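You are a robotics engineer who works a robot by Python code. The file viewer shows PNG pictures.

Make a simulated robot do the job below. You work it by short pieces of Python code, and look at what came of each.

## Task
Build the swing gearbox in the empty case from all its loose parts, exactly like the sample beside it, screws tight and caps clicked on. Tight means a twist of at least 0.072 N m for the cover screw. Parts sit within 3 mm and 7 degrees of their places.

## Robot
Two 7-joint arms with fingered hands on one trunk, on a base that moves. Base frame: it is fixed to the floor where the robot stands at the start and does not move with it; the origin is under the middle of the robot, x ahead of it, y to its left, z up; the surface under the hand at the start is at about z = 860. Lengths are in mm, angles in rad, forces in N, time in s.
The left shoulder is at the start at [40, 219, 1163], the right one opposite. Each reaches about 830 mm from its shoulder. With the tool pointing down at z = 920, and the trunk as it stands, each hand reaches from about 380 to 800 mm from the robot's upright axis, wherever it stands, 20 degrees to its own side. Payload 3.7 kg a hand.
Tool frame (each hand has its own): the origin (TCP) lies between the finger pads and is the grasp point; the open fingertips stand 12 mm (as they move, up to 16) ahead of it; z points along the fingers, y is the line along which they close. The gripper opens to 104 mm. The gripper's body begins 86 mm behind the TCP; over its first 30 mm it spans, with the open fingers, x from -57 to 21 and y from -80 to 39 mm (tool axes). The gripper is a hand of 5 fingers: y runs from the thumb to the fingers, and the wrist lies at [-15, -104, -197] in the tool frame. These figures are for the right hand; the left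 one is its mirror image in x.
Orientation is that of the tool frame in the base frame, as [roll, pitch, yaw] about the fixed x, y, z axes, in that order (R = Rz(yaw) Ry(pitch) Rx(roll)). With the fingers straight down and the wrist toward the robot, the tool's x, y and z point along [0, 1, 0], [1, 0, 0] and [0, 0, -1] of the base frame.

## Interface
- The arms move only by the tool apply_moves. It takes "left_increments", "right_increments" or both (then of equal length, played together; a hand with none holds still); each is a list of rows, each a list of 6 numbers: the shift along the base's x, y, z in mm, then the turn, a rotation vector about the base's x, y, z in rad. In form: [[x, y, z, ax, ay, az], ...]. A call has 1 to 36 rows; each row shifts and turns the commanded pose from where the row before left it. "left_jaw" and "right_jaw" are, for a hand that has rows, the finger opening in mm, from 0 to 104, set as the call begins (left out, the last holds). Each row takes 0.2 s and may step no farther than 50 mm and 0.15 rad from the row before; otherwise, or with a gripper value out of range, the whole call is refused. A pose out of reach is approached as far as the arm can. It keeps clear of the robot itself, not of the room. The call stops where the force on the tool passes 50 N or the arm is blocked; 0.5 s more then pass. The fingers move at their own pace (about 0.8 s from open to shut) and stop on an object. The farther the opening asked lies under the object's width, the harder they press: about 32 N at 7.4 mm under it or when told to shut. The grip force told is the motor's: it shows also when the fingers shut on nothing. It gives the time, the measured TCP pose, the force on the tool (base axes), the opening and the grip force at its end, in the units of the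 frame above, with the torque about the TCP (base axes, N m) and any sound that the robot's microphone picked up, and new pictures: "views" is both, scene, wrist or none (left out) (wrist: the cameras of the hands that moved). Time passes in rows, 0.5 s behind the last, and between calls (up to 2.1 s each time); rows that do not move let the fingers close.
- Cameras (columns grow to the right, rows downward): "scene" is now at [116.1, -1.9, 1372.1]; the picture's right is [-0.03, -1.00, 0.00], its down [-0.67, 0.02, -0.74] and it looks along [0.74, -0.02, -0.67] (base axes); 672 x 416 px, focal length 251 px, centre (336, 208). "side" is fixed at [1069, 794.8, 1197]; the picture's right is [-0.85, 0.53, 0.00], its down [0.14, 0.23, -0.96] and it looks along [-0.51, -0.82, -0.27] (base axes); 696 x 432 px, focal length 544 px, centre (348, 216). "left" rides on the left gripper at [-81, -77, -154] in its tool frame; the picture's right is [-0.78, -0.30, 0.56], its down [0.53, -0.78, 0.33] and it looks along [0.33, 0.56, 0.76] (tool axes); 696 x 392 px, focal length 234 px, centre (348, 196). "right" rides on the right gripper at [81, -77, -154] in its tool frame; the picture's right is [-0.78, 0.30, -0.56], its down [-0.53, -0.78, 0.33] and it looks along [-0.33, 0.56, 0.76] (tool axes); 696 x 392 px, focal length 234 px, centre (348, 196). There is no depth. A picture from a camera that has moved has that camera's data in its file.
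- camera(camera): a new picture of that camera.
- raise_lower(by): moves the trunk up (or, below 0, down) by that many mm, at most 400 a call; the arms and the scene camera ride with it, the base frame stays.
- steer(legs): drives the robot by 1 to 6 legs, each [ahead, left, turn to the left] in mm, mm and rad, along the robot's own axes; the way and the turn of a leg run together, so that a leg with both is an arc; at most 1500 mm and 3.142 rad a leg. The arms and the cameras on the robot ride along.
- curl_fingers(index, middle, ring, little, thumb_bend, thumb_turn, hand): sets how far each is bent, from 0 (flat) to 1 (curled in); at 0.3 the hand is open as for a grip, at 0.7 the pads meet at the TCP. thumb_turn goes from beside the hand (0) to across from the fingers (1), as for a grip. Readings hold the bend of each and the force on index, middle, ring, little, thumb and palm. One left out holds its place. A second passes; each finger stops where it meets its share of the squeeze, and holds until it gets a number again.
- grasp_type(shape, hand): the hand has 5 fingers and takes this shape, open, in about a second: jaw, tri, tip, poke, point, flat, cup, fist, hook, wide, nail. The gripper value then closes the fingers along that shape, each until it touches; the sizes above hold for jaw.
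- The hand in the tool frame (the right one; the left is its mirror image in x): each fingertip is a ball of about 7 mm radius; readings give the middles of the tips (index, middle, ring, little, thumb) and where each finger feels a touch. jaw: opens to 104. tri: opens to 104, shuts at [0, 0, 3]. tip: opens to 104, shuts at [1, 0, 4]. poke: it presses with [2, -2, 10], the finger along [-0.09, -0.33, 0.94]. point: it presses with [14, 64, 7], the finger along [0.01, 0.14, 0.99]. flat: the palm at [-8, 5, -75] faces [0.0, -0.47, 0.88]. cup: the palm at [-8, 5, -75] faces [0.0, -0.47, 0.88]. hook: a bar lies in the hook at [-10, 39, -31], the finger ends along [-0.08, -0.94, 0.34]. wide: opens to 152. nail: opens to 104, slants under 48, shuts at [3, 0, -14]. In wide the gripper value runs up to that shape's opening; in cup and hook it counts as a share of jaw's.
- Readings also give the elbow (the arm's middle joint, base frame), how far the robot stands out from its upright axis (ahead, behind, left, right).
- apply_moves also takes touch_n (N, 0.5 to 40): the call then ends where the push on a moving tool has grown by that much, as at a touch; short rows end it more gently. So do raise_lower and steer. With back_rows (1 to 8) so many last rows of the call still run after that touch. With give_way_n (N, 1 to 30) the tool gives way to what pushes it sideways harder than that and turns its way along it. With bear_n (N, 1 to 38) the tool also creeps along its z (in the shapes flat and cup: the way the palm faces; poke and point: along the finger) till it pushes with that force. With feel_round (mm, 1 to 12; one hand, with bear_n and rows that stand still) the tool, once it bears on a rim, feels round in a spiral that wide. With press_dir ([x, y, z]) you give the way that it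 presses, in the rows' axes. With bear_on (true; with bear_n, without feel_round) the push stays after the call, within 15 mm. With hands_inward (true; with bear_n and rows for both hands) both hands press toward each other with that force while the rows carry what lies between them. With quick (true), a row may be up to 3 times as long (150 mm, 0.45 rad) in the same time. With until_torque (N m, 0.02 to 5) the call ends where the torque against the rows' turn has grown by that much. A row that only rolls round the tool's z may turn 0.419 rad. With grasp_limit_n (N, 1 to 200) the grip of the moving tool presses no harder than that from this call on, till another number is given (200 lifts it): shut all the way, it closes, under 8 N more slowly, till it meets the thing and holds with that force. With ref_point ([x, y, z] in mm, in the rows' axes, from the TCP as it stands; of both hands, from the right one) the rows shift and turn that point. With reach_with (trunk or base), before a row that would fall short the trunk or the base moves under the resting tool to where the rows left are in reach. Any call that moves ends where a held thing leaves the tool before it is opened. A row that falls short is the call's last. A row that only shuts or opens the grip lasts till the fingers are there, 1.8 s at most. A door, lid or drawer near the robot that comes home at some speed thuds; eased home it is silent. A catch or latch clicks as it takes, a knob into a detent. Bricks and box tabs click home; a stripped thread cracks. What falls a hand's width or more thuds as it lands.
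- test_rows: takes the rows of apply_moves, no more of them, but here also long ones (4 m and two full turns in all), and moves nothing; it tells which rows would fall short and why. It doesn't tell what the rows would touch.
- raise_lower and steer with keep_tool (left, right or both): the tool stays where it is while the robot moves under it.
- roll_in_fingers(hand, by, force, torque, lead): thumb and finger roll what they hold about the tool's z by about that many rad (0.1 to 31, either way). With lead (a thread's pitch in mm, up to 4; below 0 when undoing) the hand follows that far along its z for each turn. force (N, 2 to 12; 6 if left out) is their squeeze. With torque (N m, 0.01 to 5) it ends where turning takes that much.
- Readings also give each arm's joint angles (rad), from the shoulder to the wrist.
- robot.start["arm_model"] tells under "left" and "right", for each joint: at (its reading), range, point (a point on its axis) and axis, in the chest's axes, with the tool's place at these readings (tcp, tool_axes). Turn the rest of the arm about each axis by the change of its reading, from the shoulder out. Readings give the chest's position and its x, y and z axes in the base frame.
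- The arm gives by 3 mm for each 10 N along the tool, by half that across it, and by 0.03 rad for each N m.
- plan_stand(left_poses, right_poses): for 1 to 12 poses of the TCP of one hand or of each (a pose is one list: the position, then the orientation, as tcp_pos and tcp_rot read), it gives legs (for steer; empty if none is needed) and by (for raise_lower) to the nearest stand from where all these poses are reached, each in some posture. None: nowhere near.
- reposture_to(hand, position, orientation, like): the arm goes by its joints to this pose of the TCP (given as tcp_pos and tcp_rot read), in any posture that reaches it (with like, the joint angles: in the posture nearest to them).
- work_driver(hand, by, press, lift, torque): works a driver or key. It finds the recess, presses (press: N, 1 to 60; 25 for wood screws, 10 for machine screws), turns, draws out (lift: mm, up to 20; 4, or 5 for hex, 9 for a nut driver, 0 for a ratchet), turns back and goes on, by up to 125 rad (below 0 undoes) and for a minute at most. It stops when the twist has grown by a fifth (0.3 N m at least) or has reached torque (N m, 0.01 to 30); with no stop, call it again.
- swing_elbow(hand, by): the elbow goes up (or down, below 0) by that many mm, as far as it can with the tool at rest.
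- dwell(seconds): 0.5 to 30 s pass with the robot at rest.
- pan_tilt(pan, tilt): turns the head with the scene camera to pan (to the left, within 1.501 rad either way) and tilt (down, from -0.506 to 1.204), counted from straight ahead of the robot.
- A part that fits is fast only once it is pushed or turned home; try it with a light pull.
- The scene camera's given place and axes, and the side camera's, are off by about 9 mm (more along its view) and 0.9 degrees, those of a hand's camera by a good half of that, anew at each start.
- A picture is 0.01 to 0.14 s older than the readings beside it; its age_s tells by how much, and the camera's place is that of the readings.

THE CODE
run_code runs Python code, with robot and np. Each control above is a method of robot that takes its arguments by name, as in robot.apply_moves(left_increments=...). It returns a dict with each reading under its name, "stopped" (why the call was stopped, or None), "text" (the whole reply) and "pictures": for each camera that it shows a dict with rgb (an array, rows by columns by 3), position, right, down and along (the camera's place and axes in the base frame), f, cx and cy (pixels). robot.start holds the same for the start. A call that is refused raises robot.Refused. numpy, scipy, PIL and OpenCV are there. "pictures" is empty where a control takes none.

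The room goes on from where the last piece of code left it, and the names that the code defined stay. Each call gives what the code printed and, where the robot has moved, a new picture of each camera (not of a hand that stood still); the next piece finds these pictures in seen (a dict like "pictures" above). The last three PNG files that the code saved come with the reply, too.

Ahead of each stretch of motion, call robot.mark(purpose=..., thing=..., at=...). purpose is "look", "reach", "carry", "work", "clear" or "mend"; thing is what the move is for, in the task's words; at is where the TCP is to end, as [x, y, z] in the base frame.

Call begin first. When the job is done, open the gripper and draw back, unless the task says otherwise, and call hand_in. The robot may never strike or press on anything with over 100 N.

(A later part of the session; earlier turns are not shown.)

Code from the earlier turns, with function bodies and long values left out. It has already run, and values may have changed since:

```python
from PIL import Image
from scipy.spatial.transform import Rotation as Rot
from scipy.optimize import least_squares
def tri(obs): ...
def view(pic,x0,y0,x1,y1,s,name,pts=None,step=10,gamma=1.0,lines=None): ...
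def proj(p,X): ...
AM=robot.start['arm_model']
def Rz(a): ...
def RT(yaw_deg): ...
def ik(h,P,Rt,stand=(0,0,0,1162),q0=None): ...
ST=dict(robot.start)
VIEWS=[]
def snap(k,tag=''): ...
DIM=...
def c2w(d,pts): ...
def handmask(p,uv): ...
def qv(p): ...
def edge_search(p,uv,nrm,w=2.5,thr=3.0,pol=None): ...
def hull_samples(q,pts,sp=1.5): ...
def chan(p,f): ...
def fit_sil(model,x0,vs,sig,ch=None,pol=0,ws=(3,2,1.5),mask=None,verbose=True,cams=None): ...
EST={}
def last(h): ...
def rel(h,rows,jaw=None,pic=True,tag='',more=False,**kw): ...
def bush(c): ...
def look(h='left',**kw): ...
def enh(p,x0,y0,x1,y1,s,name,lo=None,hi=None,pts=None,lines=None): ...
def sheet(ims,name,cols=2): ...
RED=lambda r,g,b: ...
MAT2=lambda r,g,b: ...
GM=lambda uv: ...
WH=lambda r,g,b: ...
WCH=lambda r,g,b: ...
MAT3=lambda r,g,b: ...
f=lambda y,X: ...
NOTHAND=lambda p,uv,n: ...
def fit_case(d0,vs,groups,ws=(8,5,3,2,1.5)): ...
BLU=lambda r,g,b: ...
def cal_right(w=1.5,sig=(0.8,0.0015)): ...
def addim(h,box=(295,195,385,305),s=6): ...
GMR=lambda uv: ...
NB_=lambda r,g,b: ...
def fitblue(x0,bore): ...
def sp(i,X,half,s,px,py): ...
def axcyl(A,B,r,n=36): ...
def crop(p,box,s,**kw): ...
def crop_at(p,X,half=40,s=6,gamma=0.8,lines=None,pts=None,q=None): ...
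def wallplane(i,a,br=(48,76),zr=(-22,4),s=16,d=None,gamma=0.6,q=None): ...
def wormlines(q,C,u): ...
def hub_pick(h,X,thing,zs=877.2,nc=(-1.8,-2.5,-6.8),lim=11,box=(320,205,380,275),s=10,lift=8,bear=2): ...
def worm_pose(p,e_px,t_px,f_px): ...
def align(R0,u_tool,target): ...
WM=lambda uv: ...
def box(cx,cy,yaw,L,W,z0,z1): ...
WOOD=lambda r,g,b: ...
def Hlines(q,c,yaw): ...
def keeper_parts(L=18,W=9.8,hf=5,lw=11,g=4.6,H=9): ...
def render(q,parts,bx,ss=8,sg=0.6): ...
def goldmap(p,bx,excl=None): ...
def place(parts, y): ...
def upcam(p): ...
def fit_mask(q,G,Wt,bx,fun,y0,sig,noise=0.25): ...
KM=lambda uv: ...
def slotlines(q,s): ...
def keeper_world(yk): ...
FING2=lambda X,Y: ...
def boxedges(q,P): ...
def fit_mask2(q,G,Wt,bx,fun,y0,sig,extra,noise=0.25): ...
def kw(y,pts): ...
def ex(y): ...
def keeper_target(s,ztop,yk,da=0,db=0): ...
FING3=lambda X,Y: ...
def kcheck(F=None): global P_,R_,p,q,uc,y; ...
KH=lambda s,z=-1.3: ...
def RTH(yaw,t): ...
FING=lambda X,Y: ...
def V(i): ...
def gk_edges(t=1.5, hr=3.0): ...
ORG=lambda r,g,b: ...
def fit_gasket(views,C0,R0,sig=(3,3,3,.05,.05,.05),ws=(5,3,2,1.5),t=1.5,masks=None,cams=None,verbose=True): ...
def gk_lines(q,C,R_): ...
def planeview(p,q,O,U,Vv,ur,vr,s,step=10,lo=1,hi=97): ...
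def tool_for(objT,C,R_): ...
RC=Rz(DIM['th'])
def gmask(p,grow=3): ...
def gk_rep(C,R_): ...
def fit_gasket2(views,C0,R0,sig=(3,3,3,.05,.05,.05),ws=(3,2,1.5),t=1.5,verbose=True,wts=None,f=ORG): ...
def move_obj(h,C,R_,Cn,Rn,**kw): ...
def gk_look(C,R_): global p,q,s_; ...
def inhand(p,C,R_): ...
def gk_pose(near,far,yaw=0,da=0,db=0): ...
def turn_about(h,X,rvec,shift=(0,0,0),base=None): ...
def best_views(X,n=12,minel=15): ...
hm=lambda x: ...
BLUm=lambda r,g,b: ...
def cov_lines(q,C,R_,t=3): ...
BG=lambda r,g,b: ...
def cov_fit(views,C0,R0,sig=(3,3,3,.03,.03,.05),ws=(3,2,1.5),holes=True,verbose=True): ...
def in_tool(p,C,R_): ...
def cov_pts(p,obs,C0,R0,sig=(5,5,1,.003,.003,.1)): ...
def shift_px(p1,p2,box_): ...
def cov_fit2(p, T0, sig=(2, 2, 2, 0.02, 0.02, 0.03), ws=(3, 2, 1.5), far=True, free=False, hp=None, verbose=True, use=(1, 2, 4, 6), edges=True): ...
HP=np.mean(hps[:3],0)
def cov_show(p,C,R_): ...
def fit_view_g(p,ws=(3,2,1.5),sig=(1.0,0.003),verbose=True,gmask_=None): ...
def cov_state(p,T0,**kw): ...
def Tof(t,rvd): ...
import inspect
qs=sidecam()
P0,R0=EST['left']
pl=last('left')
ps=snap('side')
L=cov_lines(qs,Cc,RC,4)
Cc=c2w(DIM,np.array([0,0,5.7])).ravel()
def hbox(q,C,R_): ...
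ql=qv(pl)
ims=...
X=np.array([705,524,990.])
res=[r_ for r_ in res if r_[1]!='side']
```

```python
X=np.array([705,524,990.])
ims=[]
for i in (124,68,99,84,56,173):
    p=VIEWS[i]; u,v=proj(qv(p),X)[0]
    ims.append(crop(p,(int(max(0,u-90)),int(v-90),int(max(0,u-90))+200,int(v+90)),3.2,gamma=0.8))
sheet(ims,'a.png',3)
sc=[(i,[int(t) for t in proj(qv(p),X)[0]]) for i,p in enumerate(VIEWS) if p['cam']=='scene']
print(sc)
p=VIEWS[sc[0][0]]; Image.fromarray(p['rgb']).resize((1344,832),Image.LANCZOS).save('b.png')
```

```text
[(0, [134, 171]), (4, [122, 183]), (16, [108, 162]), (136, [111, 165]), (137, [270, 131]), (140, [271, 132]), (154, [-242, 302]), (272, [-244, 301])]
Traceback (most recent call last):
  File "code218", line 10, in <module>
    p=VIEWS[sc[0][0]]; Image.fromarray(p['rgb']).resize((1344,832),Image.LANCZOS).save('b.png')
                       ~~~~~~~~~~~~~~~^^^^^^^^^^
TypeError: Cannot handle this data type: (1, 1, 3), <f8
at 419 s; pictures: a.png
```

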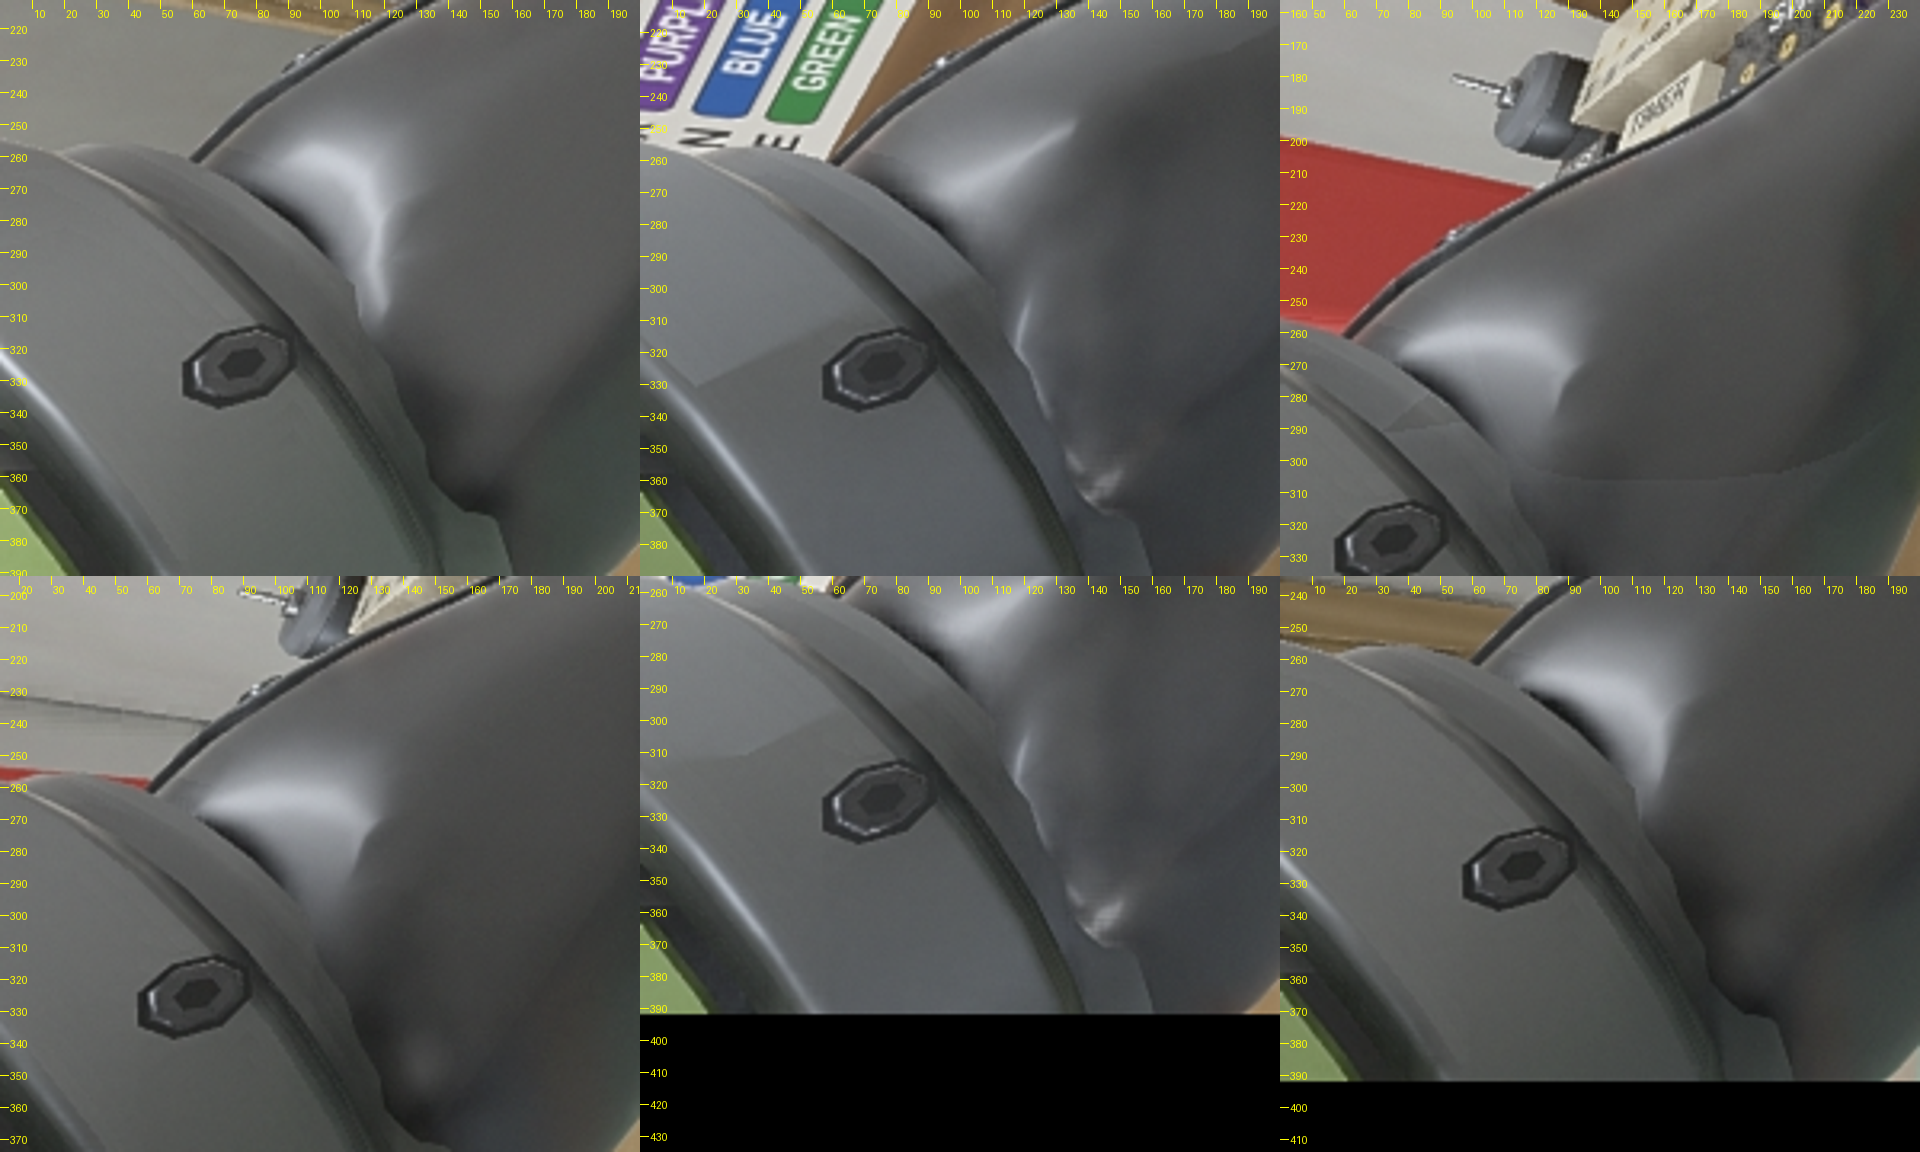

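```python
X=np.array([705,524,990.])
print(best_views(X,20,minel=-10))
ims=[]
for i in (0,4,16,136,137,140):
    p=VIEWS[i]; u,v=proj(qv(p),X)[0]
    ims.append(crop(p,(int(u-45),int(v-45),int(u+45),int(v+45)),7,gamma=0.8))
sheet(ims,'a.png',3)
```

```text
[(0.91, 1, 'side', 549, 324, 25), (1.66, 26, 'left', 78, 216, 5), (1.67, 11, 'left', 82, 218, 6), (1.67, 28, 'left', 54, 213, 3), (1.67, 30, 'left', 67, 214, 4), (1.68, 19, 'left', 79, 214, 6), (1.69, 18, 'left', 88, 216, 7), (1.79, 139, 'left', 258, 74, 18), (3.18, 140, 'scene', 271, 133, 24), (3.29, 16, 'scene', 108, 162, 23), (3.3, 136, 'scene', 112, 165, 23), (3.39, 4, 'scene', 122, 183, 27), (3.53, 0, 'scene', 134, 172, 26)]
at 419 s; pictures: a.png
```

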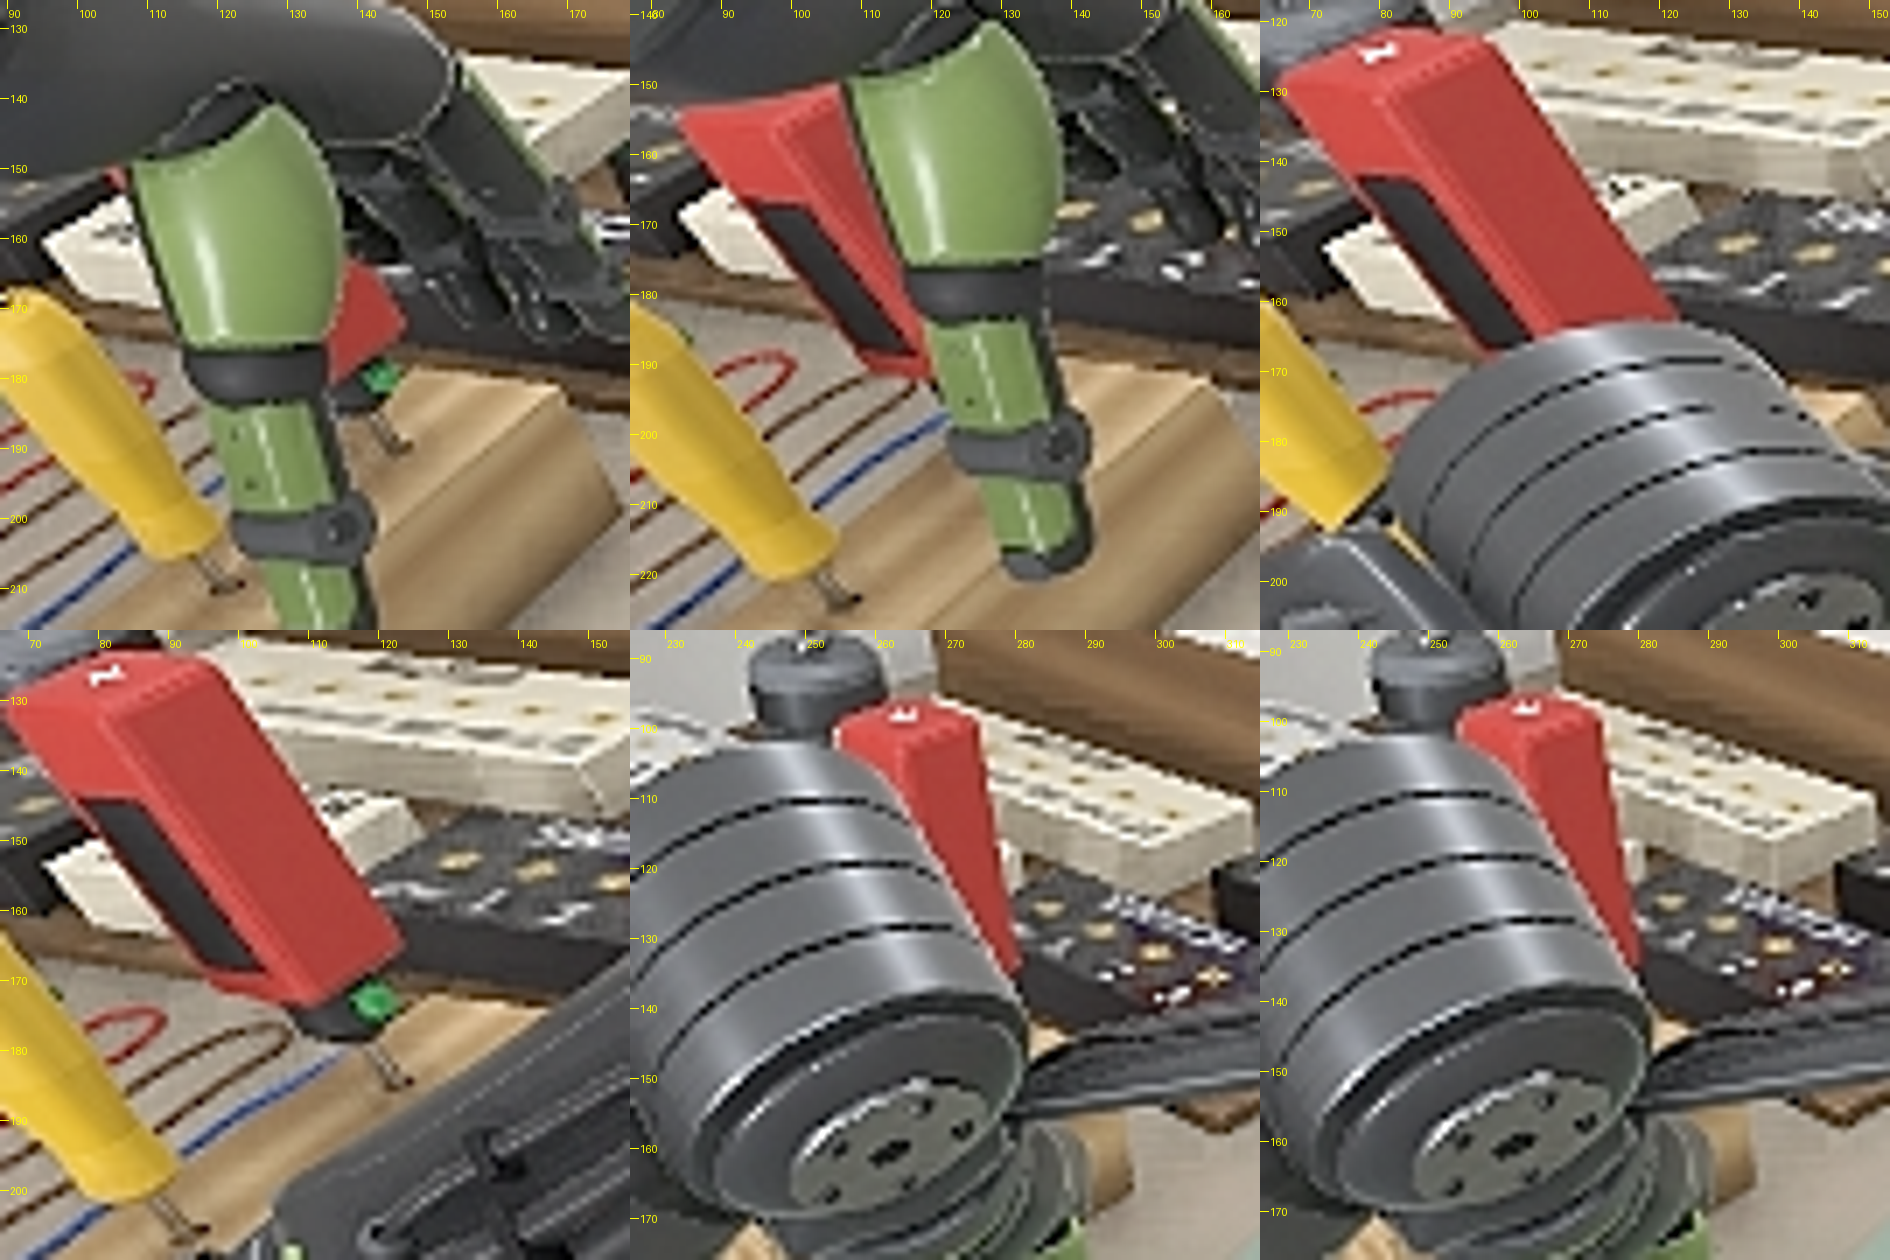

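```python
ims=[]
for i in (139,18,26,28):
    p=VIEWS[i]; u,v=proj(qv(p),X)[0]
    x0=int(max(0,u-70)); y0=int(max(0,v-70))
    ims.append(crop(p,(x0,y0,x0+150,y0+140),5.5,gamma=0.8))
sheet(ims,'a.png',2)
view(ps,500,195,610,400,6,'b.png')
```

```text
at 419 s; pictures: a.png, b.png
```

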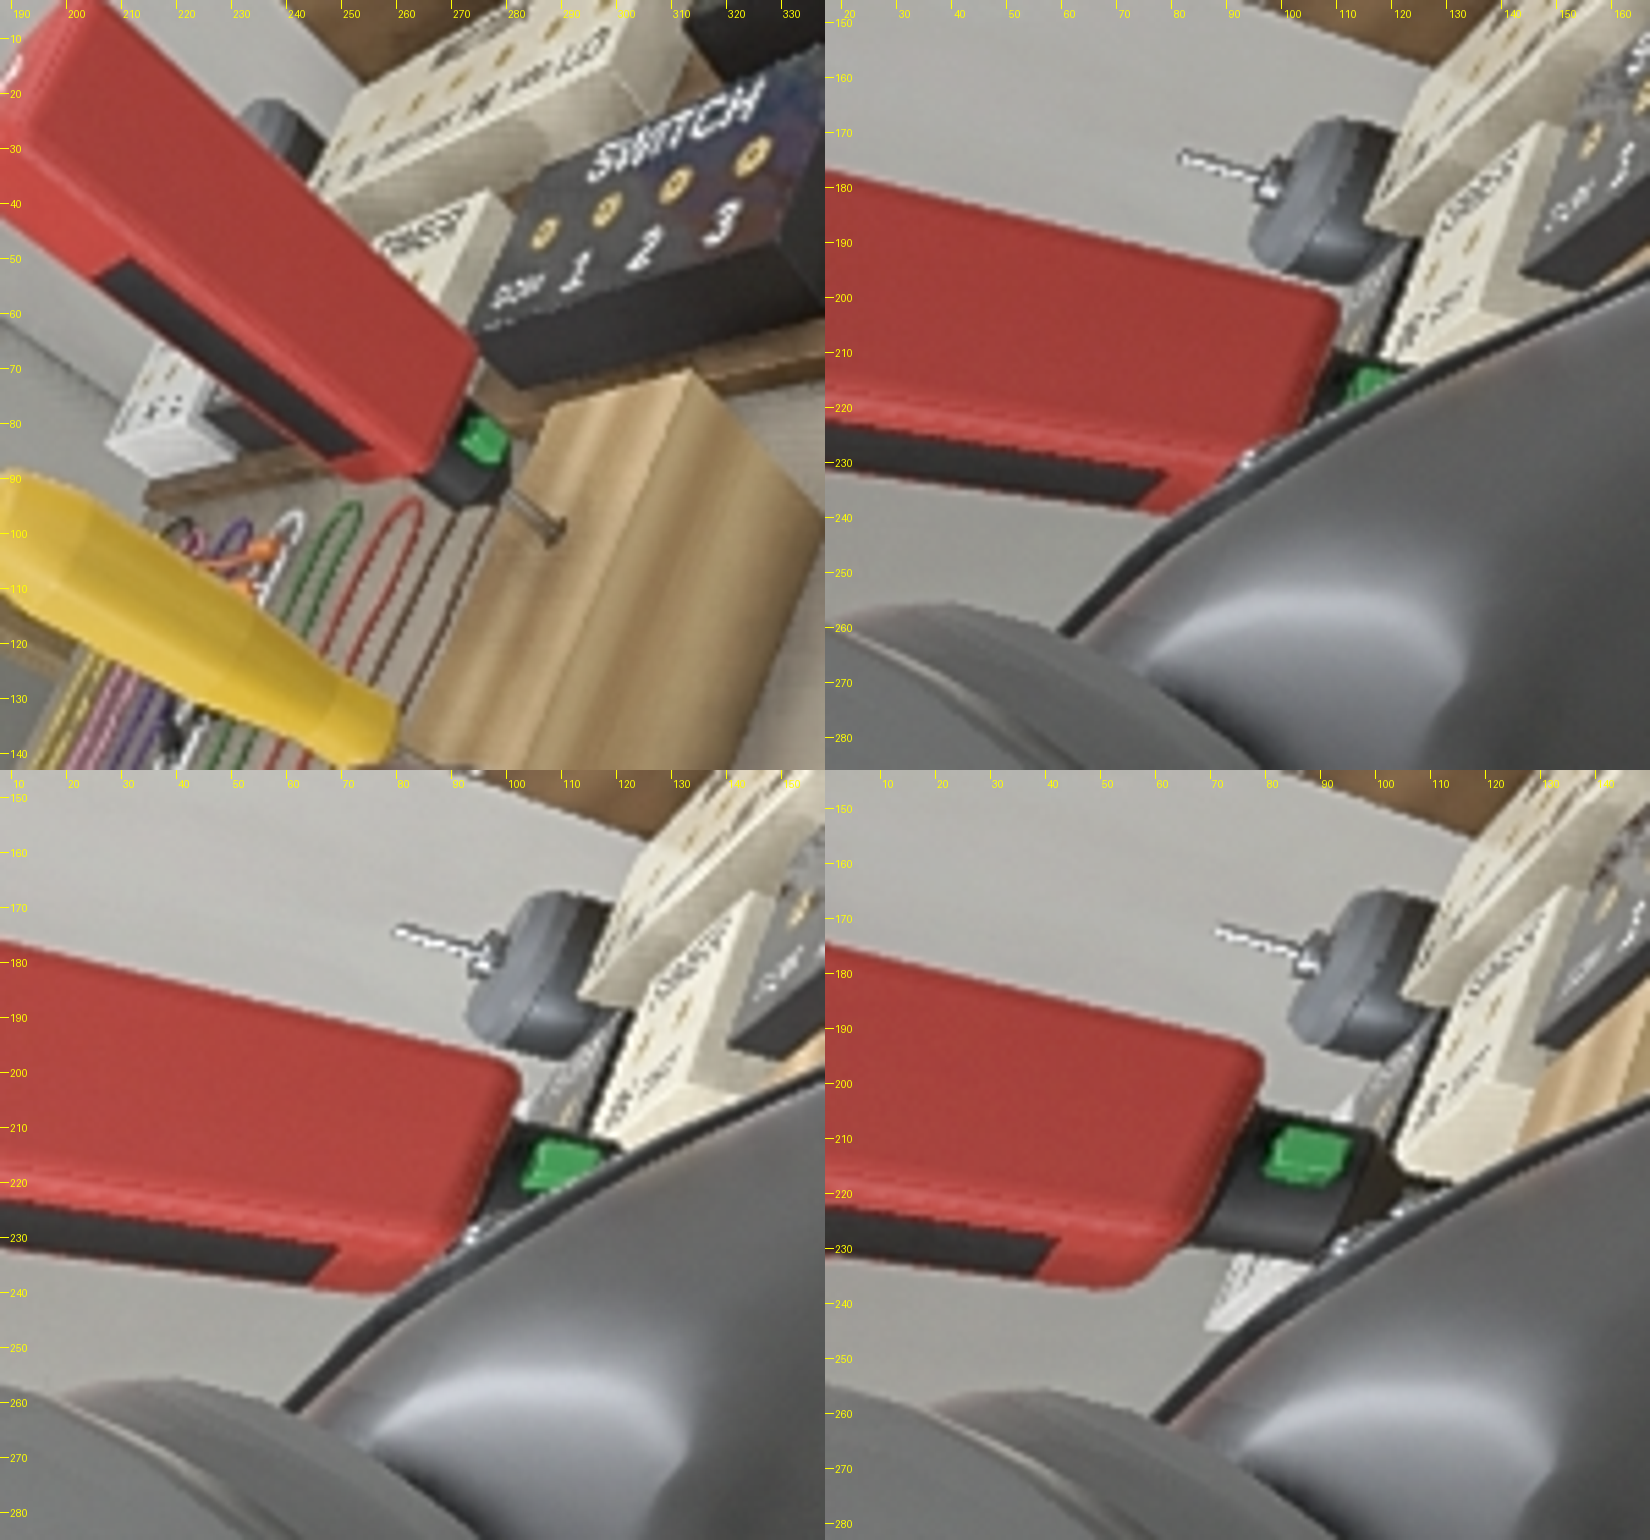

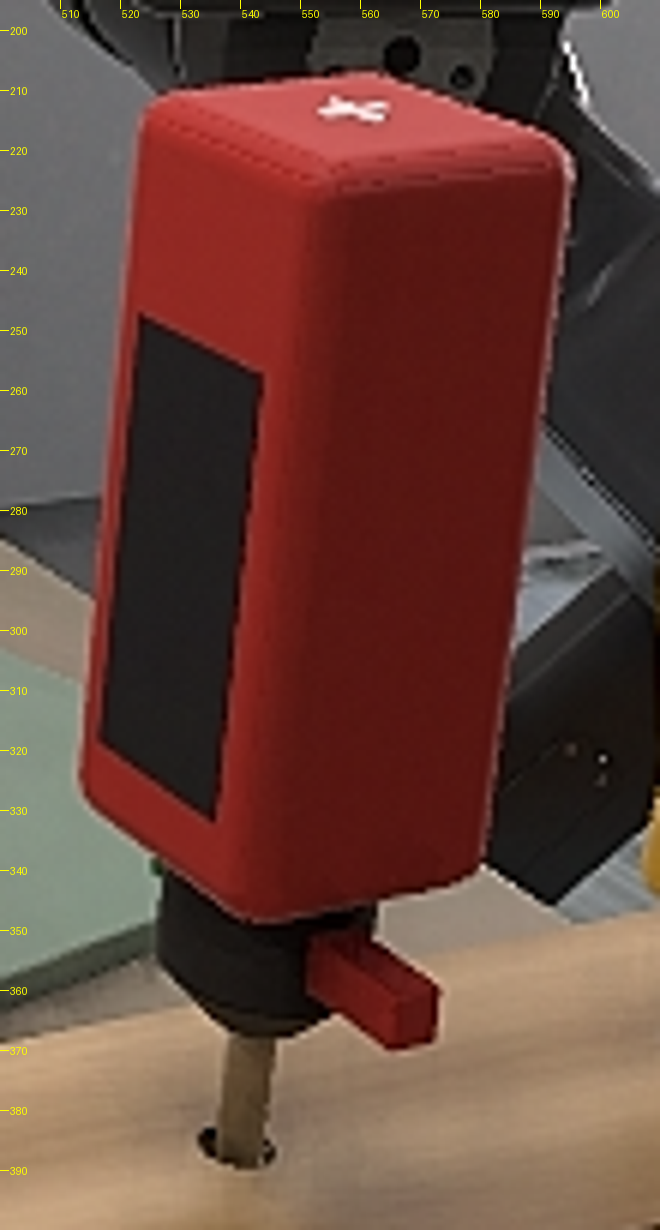

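```python
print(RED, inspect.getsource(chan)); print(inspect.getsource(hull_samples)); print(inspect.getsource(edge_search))
def sph(n=60):
    i=np.arange(n)+.5; ph=np.arccos(1-2*i/n); th=np.pi*(1+5**.5)*i
    return np.c_[np.cos(th)*np.sin(ph),np.sin(th)*np.sin(ph),np.cos(ph)]
SP=sph(200)
def drvR(x): return Rot.from_rotvec([x[3],x[4],0]).as_matrix()@Rz(x[5])
def rbox(W,D,H,rr):
    return np.vstack([np.array([sx*(W/2-rr),sy*(D/2-rr),sz*(H/2-rr)])+rr*SP[(SP[:,0]*sx>=-.05)&(SP[:,1]*sy>=-.05)&(SP[:,2]*sz>=-.05)] for sx in(1,-1) for sy in (1,-1) for sz in (1,-1)])
def drv_model(x): return rbox(x[6],x[7],x[8],x[9])@drvR(x).T+x[:3]
# cross on top and hole by triangulation
A=tri([(qs,(558.7,213.2)),(qv(VIEWS[139]),(189.5,16.5)),(qv(VIEWS[136]),(81,126.2))]) if False else None
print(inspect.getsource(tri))
```

```text
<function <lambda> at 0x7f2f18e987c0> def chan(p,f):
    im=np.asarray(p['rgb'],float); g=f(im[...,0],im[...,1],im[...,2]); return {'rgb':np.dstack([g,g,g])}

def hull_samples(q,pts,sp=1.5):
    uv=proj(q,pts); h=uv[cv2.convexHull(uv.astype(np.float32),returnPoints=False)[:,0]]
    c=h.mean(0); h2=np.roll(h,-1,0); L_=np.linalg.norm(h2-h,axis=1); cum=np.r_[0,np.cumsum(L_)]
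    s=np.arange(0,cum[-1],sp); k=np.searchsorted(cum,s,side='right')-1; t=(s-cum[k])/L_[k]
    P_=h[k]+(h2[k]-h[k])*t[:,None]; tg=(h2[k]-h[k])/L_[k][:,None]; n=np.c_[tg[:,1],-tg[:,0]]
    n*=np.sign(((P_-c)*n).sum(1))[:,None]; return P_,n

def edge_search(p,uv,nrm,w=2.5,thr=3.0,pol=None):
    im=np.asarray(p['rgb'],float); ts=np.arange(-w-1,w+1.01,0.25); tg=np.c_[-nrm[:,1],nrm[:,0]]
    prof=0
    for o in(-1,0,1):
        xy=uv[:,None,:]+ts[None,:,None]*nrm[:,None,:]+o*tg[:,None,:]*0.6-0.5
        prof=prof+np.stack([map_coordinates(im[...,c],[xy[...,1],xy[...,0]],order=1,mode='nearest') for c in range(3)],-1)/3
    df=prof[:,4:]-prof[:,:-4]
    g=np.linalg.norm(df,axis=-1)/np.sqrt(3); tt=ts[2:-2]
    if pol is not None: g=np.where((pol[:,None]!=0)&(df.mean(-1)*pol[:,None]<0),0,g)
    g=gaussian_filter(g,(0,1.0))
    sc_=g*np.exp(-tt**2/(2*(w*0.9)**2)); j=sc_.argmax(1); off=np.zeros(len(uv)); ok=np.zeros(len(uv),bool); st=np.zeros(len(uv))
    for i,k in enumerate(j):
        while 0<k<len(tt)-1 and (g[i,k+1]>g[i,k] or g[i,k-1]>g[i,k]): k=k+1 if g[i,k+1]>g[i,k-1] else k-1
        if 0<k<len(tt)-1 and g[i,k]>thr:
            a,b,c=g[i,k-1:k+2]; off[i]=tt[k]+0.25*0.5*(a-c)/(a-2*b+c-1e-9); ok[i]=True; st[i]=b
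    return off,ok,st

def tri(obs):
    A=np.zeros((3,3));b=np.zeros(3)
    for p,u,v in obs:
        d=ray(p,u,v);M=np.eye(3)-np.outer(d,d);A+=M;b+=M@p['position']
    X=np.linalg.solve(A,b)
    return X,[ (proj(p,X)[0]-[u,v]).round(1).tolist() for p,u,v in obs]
at 419 s; pictures: none, as the robot has not moved
```

```python
A,e=tri([(qs,558.7,213.2),(qv(VIEWS[139]),189.5,16.5),(qv(VIEWS[136]),81,126.2)]); print('top',A,e)
B,e=tri([(qs,539.5,386),(qv(VIEWS[139]),288.7,99.5)]); print('hole',B,e)
vs=[ps,VIEWS[139],VIEWS[18],VIEWS[28],VIEWS[26]]
cams=[qs]+[qv(p) for p in vs[1:]]
def mk(p,uv,n):
    m=np.zeros(len(uv),bool)
    if p['cam']=='left': m|=handmask(p,uv)
    return m
x0=[A[0],A[1],A[2]-52,0,0,-0.24,42,42,104,5]
xd=fit_sil(drv_model,x0,vs,[5,5,5,.05,.05,.2,5,5,8,2],ch=RED,pol=-1,ws=(8,5,3,2,1.5),mask=mk,cams=cams)
ims=[]
for p,q in zip(vs[:4],cams):
    uv,_=hull_samples(q,drv_model(xd),4); u,v=proj(q,xd[:3])[0]; x0_=int(max(0,u-80)); y0_=int(max(0,v-80))
    ims.append(crop(p,(x0_,y0_,x0_+160,y0_+160),4.5,pts=uv))
sheet(ims,'a.png',2)
Rd=drvR(xd); print('axis',Rd[:,2],'top',xd[:3]+Rd[:,2]*xd[8]/2,'at block top',xd[:3]+Rd[:,2]*(B[2]-xd[2]),'yaw deg',np.degrees(xd[5]))
```

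```text
top [ 705.13  527.35 1087.18] [[5.1, 0.0], [-1.8, -1.1], [3.0, 0.4]]
hole [705.04 522.58 930.18] [[1.0, -0.1], [0.4, -0.3]]
[ 700.73  518.75 1032.35    0.06   -0.1    -0.67   47.     51.18  104.04    8.75] n 672 med px 0.38
axis [-0.1  -0.06  0.99] top [ 695.34  515.61 1083.99] at block top [711.32 524.9  930.91] yaw deg -38.59206098427993
at 419 s; pictures: a.png
```

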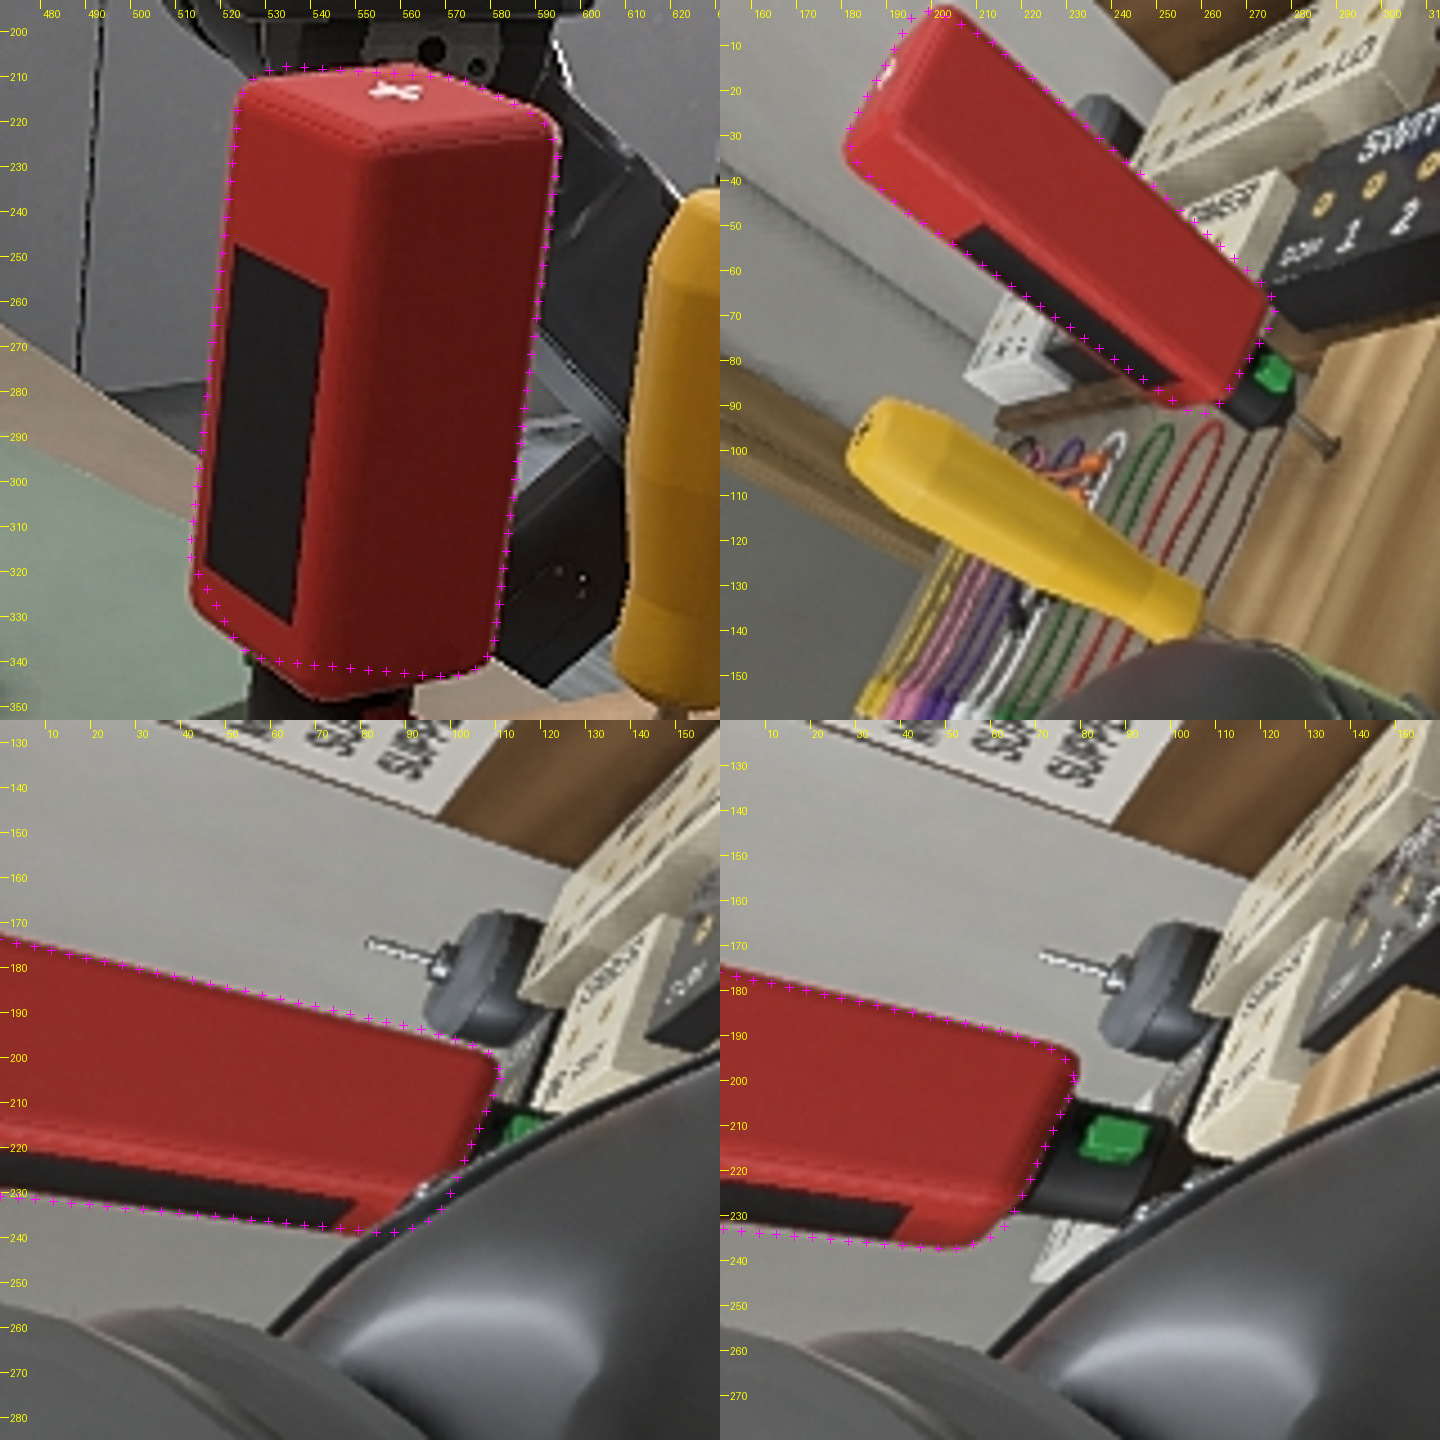

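```python
q139=qv(VIEWS[139])
def res(x):
    R_=drvR(x); C=x[:3]; W,pw,z1,z2,H=x[6:11]
    f=lambda P_: np.array(P_,float)@R_.T+C
    r=[]
    r.append(proj(qs,f([[W/2,-pw,z1],[W/2,pw,z1],[W/2,pw,z2],[W/2,-pw,z2]]))-[[523.3,247],[544,257.5],[536,332],[516.7,318.5]])
    r.append(proj(q139,f([[-W/2,-pw,z1],[-W/2,pw,z1],[-W/2,pw,z2],[-W/2,-pw,z2]]))-[[211.5,50],[204.5,53.7],[247.5,86.7],[255,84.5]])
    r.append(proj(qs,f([[0,0,0],[0,0,-H]]))-[[558.7,213.2],[540.3,386]])
    r.append(proj(q139,f([[0,0,0],[0,0,-H]]))-[[189.5,16.5],[288.5,99.5]])
    r.append(0.4*(proj(qv(VIEWS[136]),f([[0,0,0],[0,0,-H]]))-[[81,126.2],[122.6,184.7]]))
    return np.r_[np.concatenate(r).ravel()/0.6,x[3]/0.03,x[4]/0.03]
o=least_squares(res,[703,523,1087,0,0,-0.24,46,15,-28,-95,157],x_scale=[1,1,1,.01,.01,.01,1,1,1,1,1]); xp=o.x
print(xp,np.degrees(xp[3:6])); print((o.fun*0.6).round(1))
Rd=drvR(xp); print('hole',xp[:3]-Rd[:,2]*xp[10])
Cb=xp[:3]-Rd[:,2]*54
x0=np.r_[Cb,xp[3:6],46,46,108,5]
xd=fit_sil(drv_model,x0,vs,[1,1,2,.01,.01,.02,2,3,5,2],ch=RED,pol=-1,ws=(5,3,2,1.5),mask=mk,cams=cams)
ims=[]
for p,q in zip(vs[:4],cams):
    uv,_=hull_samples(q,drv_model(xd),4); u,v=proj(q,xd[:3])[0]; x0_=int(max(0,u-80)); y0_=int(max(0,v-80))
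    ims.append(crop(p,(x0_,y0_,x0_+160,y0_+160),4.5,pts=uv))
sheet(ims,'a.png',2)
Rd=drvR(xd); print('axis',Rd[:,2],'top',xd[:3]+Rd[:,2]*xd[8]/2,'at block top',xd[:3]+Rd[:,2]*(B[2]-xd[2]),'yaw deg',np.degrees(xd[5]))
print(ST['left_joint angles'], AM['left']['range'])
print({k:v for k,v in ST.items() if 'chest' in k or 'trunk' in k or 'base' in k})
```

```text
[ 703.4   522.91 1085.83    0.     -0.01   -0.23   44.48   12.83  -30.31  -93.7   155.38] [  0.12  -0.61 -13.07]
[-0.   0.4 -0.3 -0.2 -0.1 -0.3 -0.1 -0.2  0.4 -0.5 -0.3  0.1 -0.1 -0.   1.   0.1  1.6  0.1  0.9 -0.   0.4 -0.8  0.2 -0.3  2.   0.5  1.2  0.1  0.  -0.2]
hole [705.07 523.25 930.46]
[ 699.98  520.21 1032.12   -0.     -0.03   -0.24   43.08   42.67  106.74    8.94] n 644 med px 0.34
axis [-0.03  0.    1.  ] top [ 698.33  520.43 1085.46] at block top [703.14 519.79 930.23] yaw deg -13.495709466267426
[1.574, 1.04, -1.354, 2.093, 1.023, -1.843, 1.574] [[-1.15192, 2.96706], [-0.40143, 2.56563], [-2.56563, 2.56563], [0.03491, 2.51327], [-2.86234, 2.86234], [-2.00713, 2.00713], [-3.00197, 3.00197]]
{'trunk travel left (down, up)': [-340.0, 132.0], 'chest position': [52.7, -2.1, 1101.4], 'chest axes': [[0.8676, -0.4973, -0.0013], [0.4973, 0.8676, 0.0002], [0.001, -0.0008, 1.0]]}
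at 419 s; pictures: a.png
```

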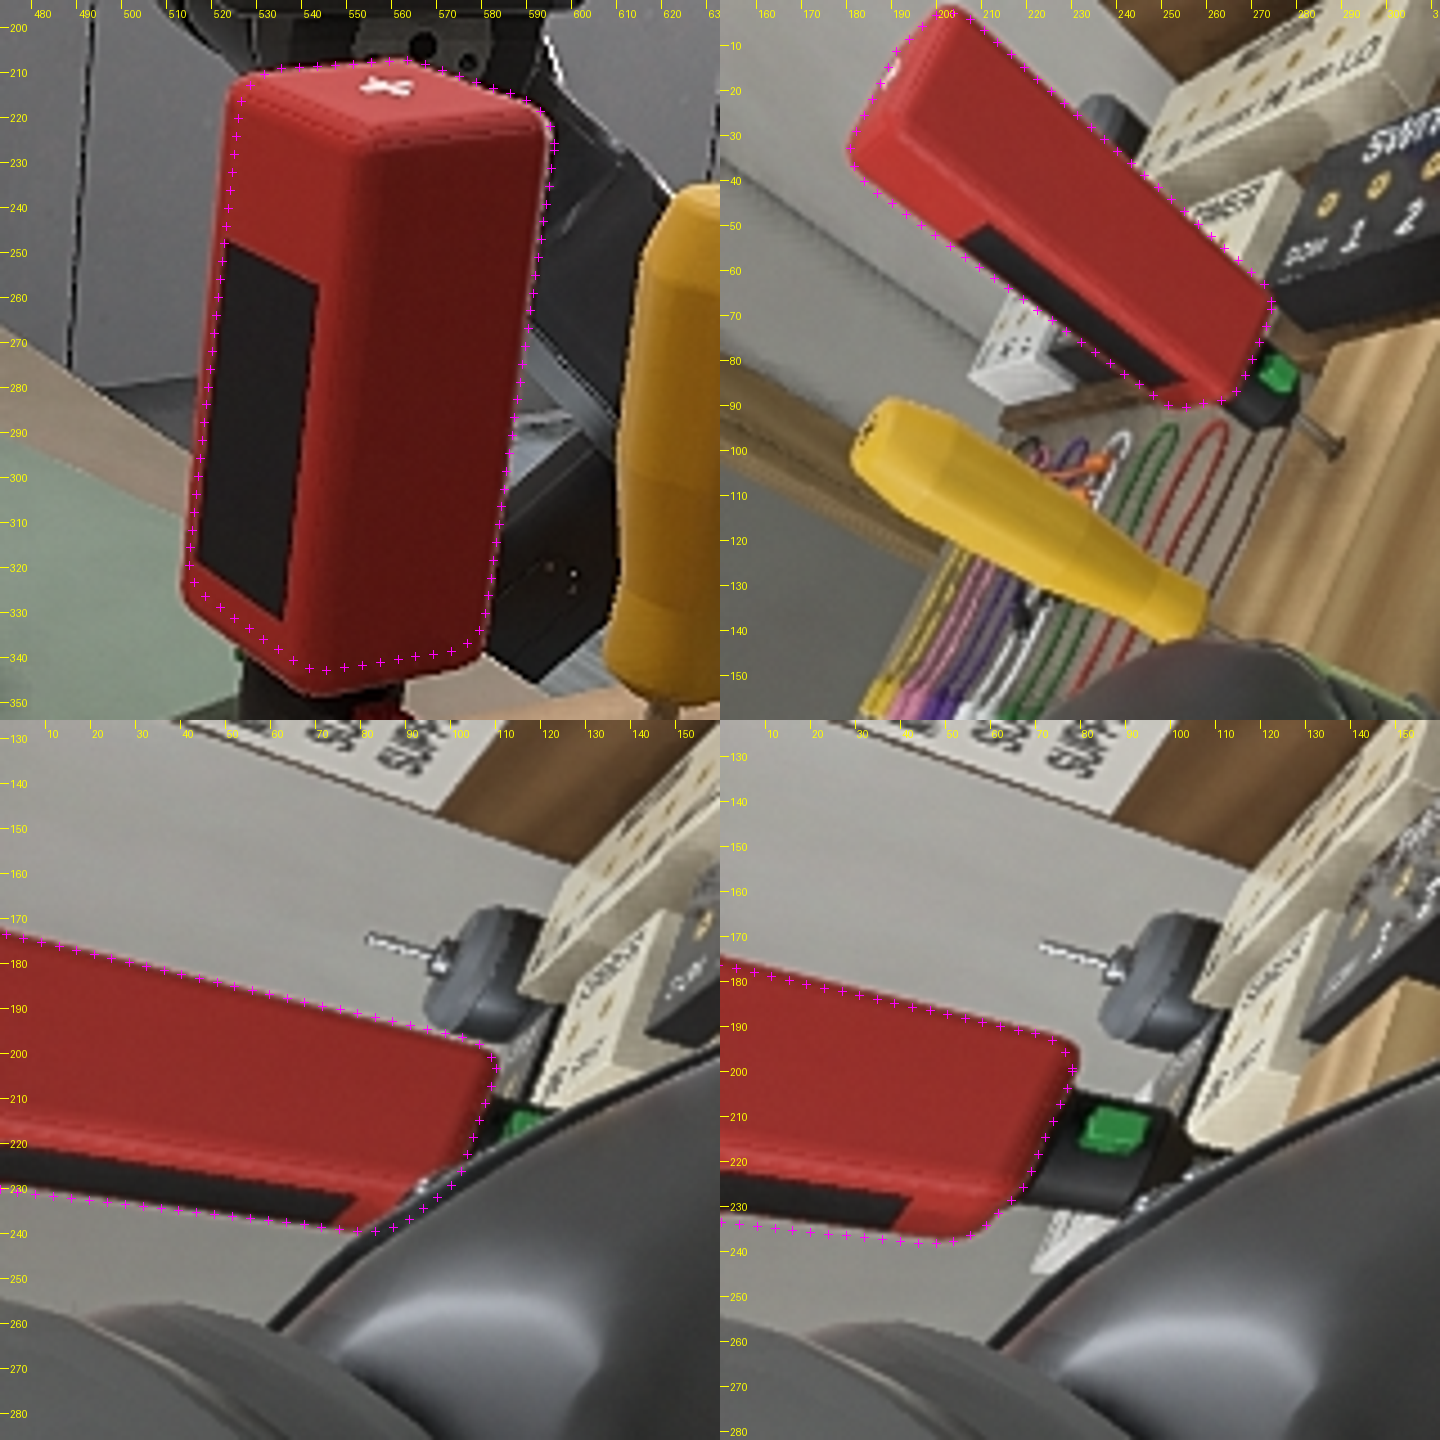

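```python
H1=c2w(DIM,np.array([-22,81,0.])).ravel(); H2=c2w(DIM,np.array([22,-81,0.])).ravel(); print(H1,H2)
q0=np.array(ST['left_joint angles'])
for hd in (-29.8,-15):
  for cz in (1103,1170,1230):
    print('heading',hd,'chest',cz)
    for nm,P_,yaws in (('grasp',(703,523,1040),(-13,)),('hover',(703,523,1125),(-13,)),('s1',(627,-145,1055),(-13,-30,-45)),('s2',(627,-191,1055),(-30,-45)),('h1',(H1[0],H1[1],1075),(-13,-30)),('h2',(H2[0],H2[1],1075),(-13,-30))):
        for yw in yaws:
            e,q=ik('left',P_,RT(np.radians(yw)) if abs(RT(0.1)[0,0])>0.05 else RT(yw),stand=(51,0,hd,cz),q0=q0)
            print('  ',nm,yw,round(e,1),q.round(2))
```

```text
[567.94 104.15 900.99] [634.17 -50.1  900.99]
heading -29.8 chest 1103
   grasp -13 0.0 [ 1.81  1.55 -1.11  0.74  1.39 -1.49 -0.58]
   hover -13 0.0 [ 2.31  1.24 -1.01  0.32  0.83 -1.66 -0.77]
   s1 -13 0.0 [ 1.73  0.57 -1.32  1.57  1.08 -1.7   1.18]
   s1 -30 0.0 [ 1.69  0.64 -1.27  1.59  1.16 -1.55  0.89]
   s1 -45 0.0 [ 1.65  0.67 -1.21  1.56  1.26 -1.45  0.59]
   s2 -30 0.0 [ 1.71  0.5  -1.29  1.45  1.13 -1.53  0.89]
   s2 -45 0.0 [ 1.67  0.54 -1.23  1.43  1.23 -1.44  0.6 ]
   h1 -13 0.0 [ 1.76  1.35 -1.13  2.15  1.37 -1.76  1.  ]
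   h1 -30 0.0 [ 1.73  1.42 -1.11  2.1   1.5  -1.59  0.67]
   h2 -13 0.0 [ 1.75  0.83 -1.25  1.74  1.16 -1.73  1.08]
   h2 -30 0.0 [ 1.7   0.89 -1.19  1.73  1.26 -1.59  0.77]
heading -29.8 chest 1170
   grasp -13 0.0 [ 1.76  1.67 -1.42  0.85  1.67 -1.26 -0.56]
   hover -13 0.0 [ 1.88  1.5  -1.06  0.69  1.29 -1.55 -0.6 ]
   s1 -13 0.0 [ 1.61  0.61 -1.37  1.65  1.   -1.61  1.26]
   s1 -30 0.0 [ 1.59  0.68 -1.33  1.67  1.08 -1.45  0.96]
   s1 -45 0.0 [ 1.55  0.72 -1.28  1.64  1.19 -1.33  0.64]
   s2 -30 0.0 [ 1.6   0.54 -1.35  1.53  1.05 -1.44  0.97]
   s2 -45 0.0 [ 1.56  0.58 -1.3   1.52  1.16 -1.32  0.66]
   h1 -13 0.0 [ 1.64  1.44 -1.25  2.26  1.26 -1.57  1.07]
   h1 -30 0.0 [ 1.64  1.52 -1.26  2.21  1.39 -1.38  0.7 ]
   h2 -13 0.0 [ 1.63  0.89 -1.31  1.84  1.08 -1.62  1.16]
   h2 -30 0.0 [ 1.59  0.95 -1.26  1.83  1.18 -1.45  0.84]
heading -29.8 chest 1230
   grasp -13 0.0 [ 1.79  1.7  -1.7   0.89  1.84 -1.07 -0.6 ]
   hover -13 0.0 [ 1.76  1.63 -1.3   0.82  1.58 -1.34 -0.56]
   s1 -13 0.0 [ 1.51  0.62 -1.43  1.68  0.91 -1.53  1.32]
   s1 -30 0.0 [ 1.49  0.7  -1.4   1.7   0.99 -1.34  1.02]
   s1 -45 0.0 [ 1.46  0.75 -1.35  1.67  1.11 -1.21  0.69]
   s2 -30 0.0 [ 1.51  0.56 -1.41  1.57  0.97 -1.34  1.03]
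   s2 -45 0.0 [ 1.48  0.61 -1.37  1.55  1.08 -1.21  0.71]
   h1 -13 0.0 [ 1.53  1.49 -1.37  2.32  1.1  -1.41  1.14]
   h1 -30 0.0 [ 1.54  1.57 -1.38  2.26  1.25 -1.2   0.75]
   h2 -13 0.0 [ 1.52  0.91 -1.38  1.88  0.98 -1.52  1.23]
   h2 -30 0.0 [ 1.5   0.99 -1.34  1.88  1.09 -1.33  0.9 ]
heading -15 chest 1103
   grasp -13 0.0 [ 1.73  1.12 -1.05  0.52  1.38 -1.42 -0.61]
   hover -13 10.8 [ 2.03  0.92 -0.9   0.2   1.02 -1.53 -0.73]
   s1 -13 0.0 [ 1.74  0.2  -1.33  1.27  1.08 -1.57  1.05]
   s1 -30 0.0 [ 1.7   0.26 -1.28  1.29  1.16 -1.45  0.75]
   s1 -45 0.0 [ 1.66  0.28 -1.21  1.26  1.26 -1.38  0.43]
   s2 -30 0.0 [ 1.72  0.11 -1.29  1.12  1.14 -1.42  0.73]
   s2 -45 0.0 [ 1.68  0.14 -1.23  1.1   1.24 -1.35  0.42]
   h1 -13 0.0 [ 1.72  0.97 -1.17  1.97  1.3  -1.68  0.96]
   h1 -30 0.0 [ 1.66  1.02 -1.1   1.92  1.42 -1.55  0.62]
   h2 -13 0.0 [ 1.75  0.46 -1.28  1.48  1.14 -1.61  0.98]
   h2 -30 0.0 [ 1.71  0.51 -1.22  1.48  1.24 -1.5   0.66]
heading -15 chest 1170
   grasp -13 0.0 [ 1.47  1.21 -1.    0.68  1.51 -1.28 -0.57]
   hover -13 0.0 [ 1.81  1.07 -1.07  0.44  1.34 -1.45 -0.64]
   s1 -13 0.0 [ 1.63  0.23 -1.39  1.36  1.   -1.5   1.13]
   s1 -30 0.0 [ 1.6   0.3  -1.35  1.38  1.09 -1.36  0.82]
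   s1 -45 0.0 [ 1.56  0.33 -1.28  1.35  1.2  -1.27  0.49]
   s2 -30 0.0 [ 1.61  0.15 -1.36  1.22  1.07 -1.34  0.81]
   s2 -45 0.0 [ 1.58  0.18 -1.29  1.19  1.18 -1.25  0.48]
   h1 -13 0.0 [ 1.6   1.03 -1.25  2.07  1.19 -1.54  1.03]
   h1 -30 0.0 [ 1.56  1.09 -1.2   2.03  1.33 -1.39  0.67]
   h2 -13 0.0 [ 1.64  0.51 -1.34  1.58  1.06 -1.53  1.06]
   h2 -30 0.0 [ 1.6   0.56 -1.29  1.57  1.17 -1.39  0.73]
heading -15 chest 1230
   grasp -13 0.0 [ 1.21  1.23 -0.87  0.72  1.56 -1.17 -0.58]
   hover -13 0.0 [ 1.56  1.19 -1.02  0.64  1.47 -1.34 -0.58]
   s1 -13 0.0 [ 1.53  0.25 -1.45  1.4   0.92 -1.42  1.19]
   s1 -30 0.0 [ 1.51  0.32 -1.41  1.42  1.01 -1.27  0.87]
   s1 -45 0.0 [ 1.47  0.35 -1.35  1.38  1.14 -1.17  0.53]
   s2 -30 0.0 [ 1.52  0.17 -1.42  1.26  1.   -1.25  0.86]
   s2 -45 0.0 [ 1.49  0.21 -1.36  1.23  1.12 -1.16  0.53]
   h1 -13 0.0 [ 1.5   1.07 -1.35  2.12  1.06 -1.42  1.09]
   h1 -30 0.0 [ 1.47  1.13 -1.31  2.07  1.21 -1.24  0.71]
   h2 -13 0.0 [ 1.54  0.53 -1.4   1.63  0.98 -1.44  1.12]
   h2 -30 0.0 [ 1.51  0.59 -1.36  1.62  1.09 -1.28  0.78]
at 419 s; pictures: none, as the robot has not moved
```

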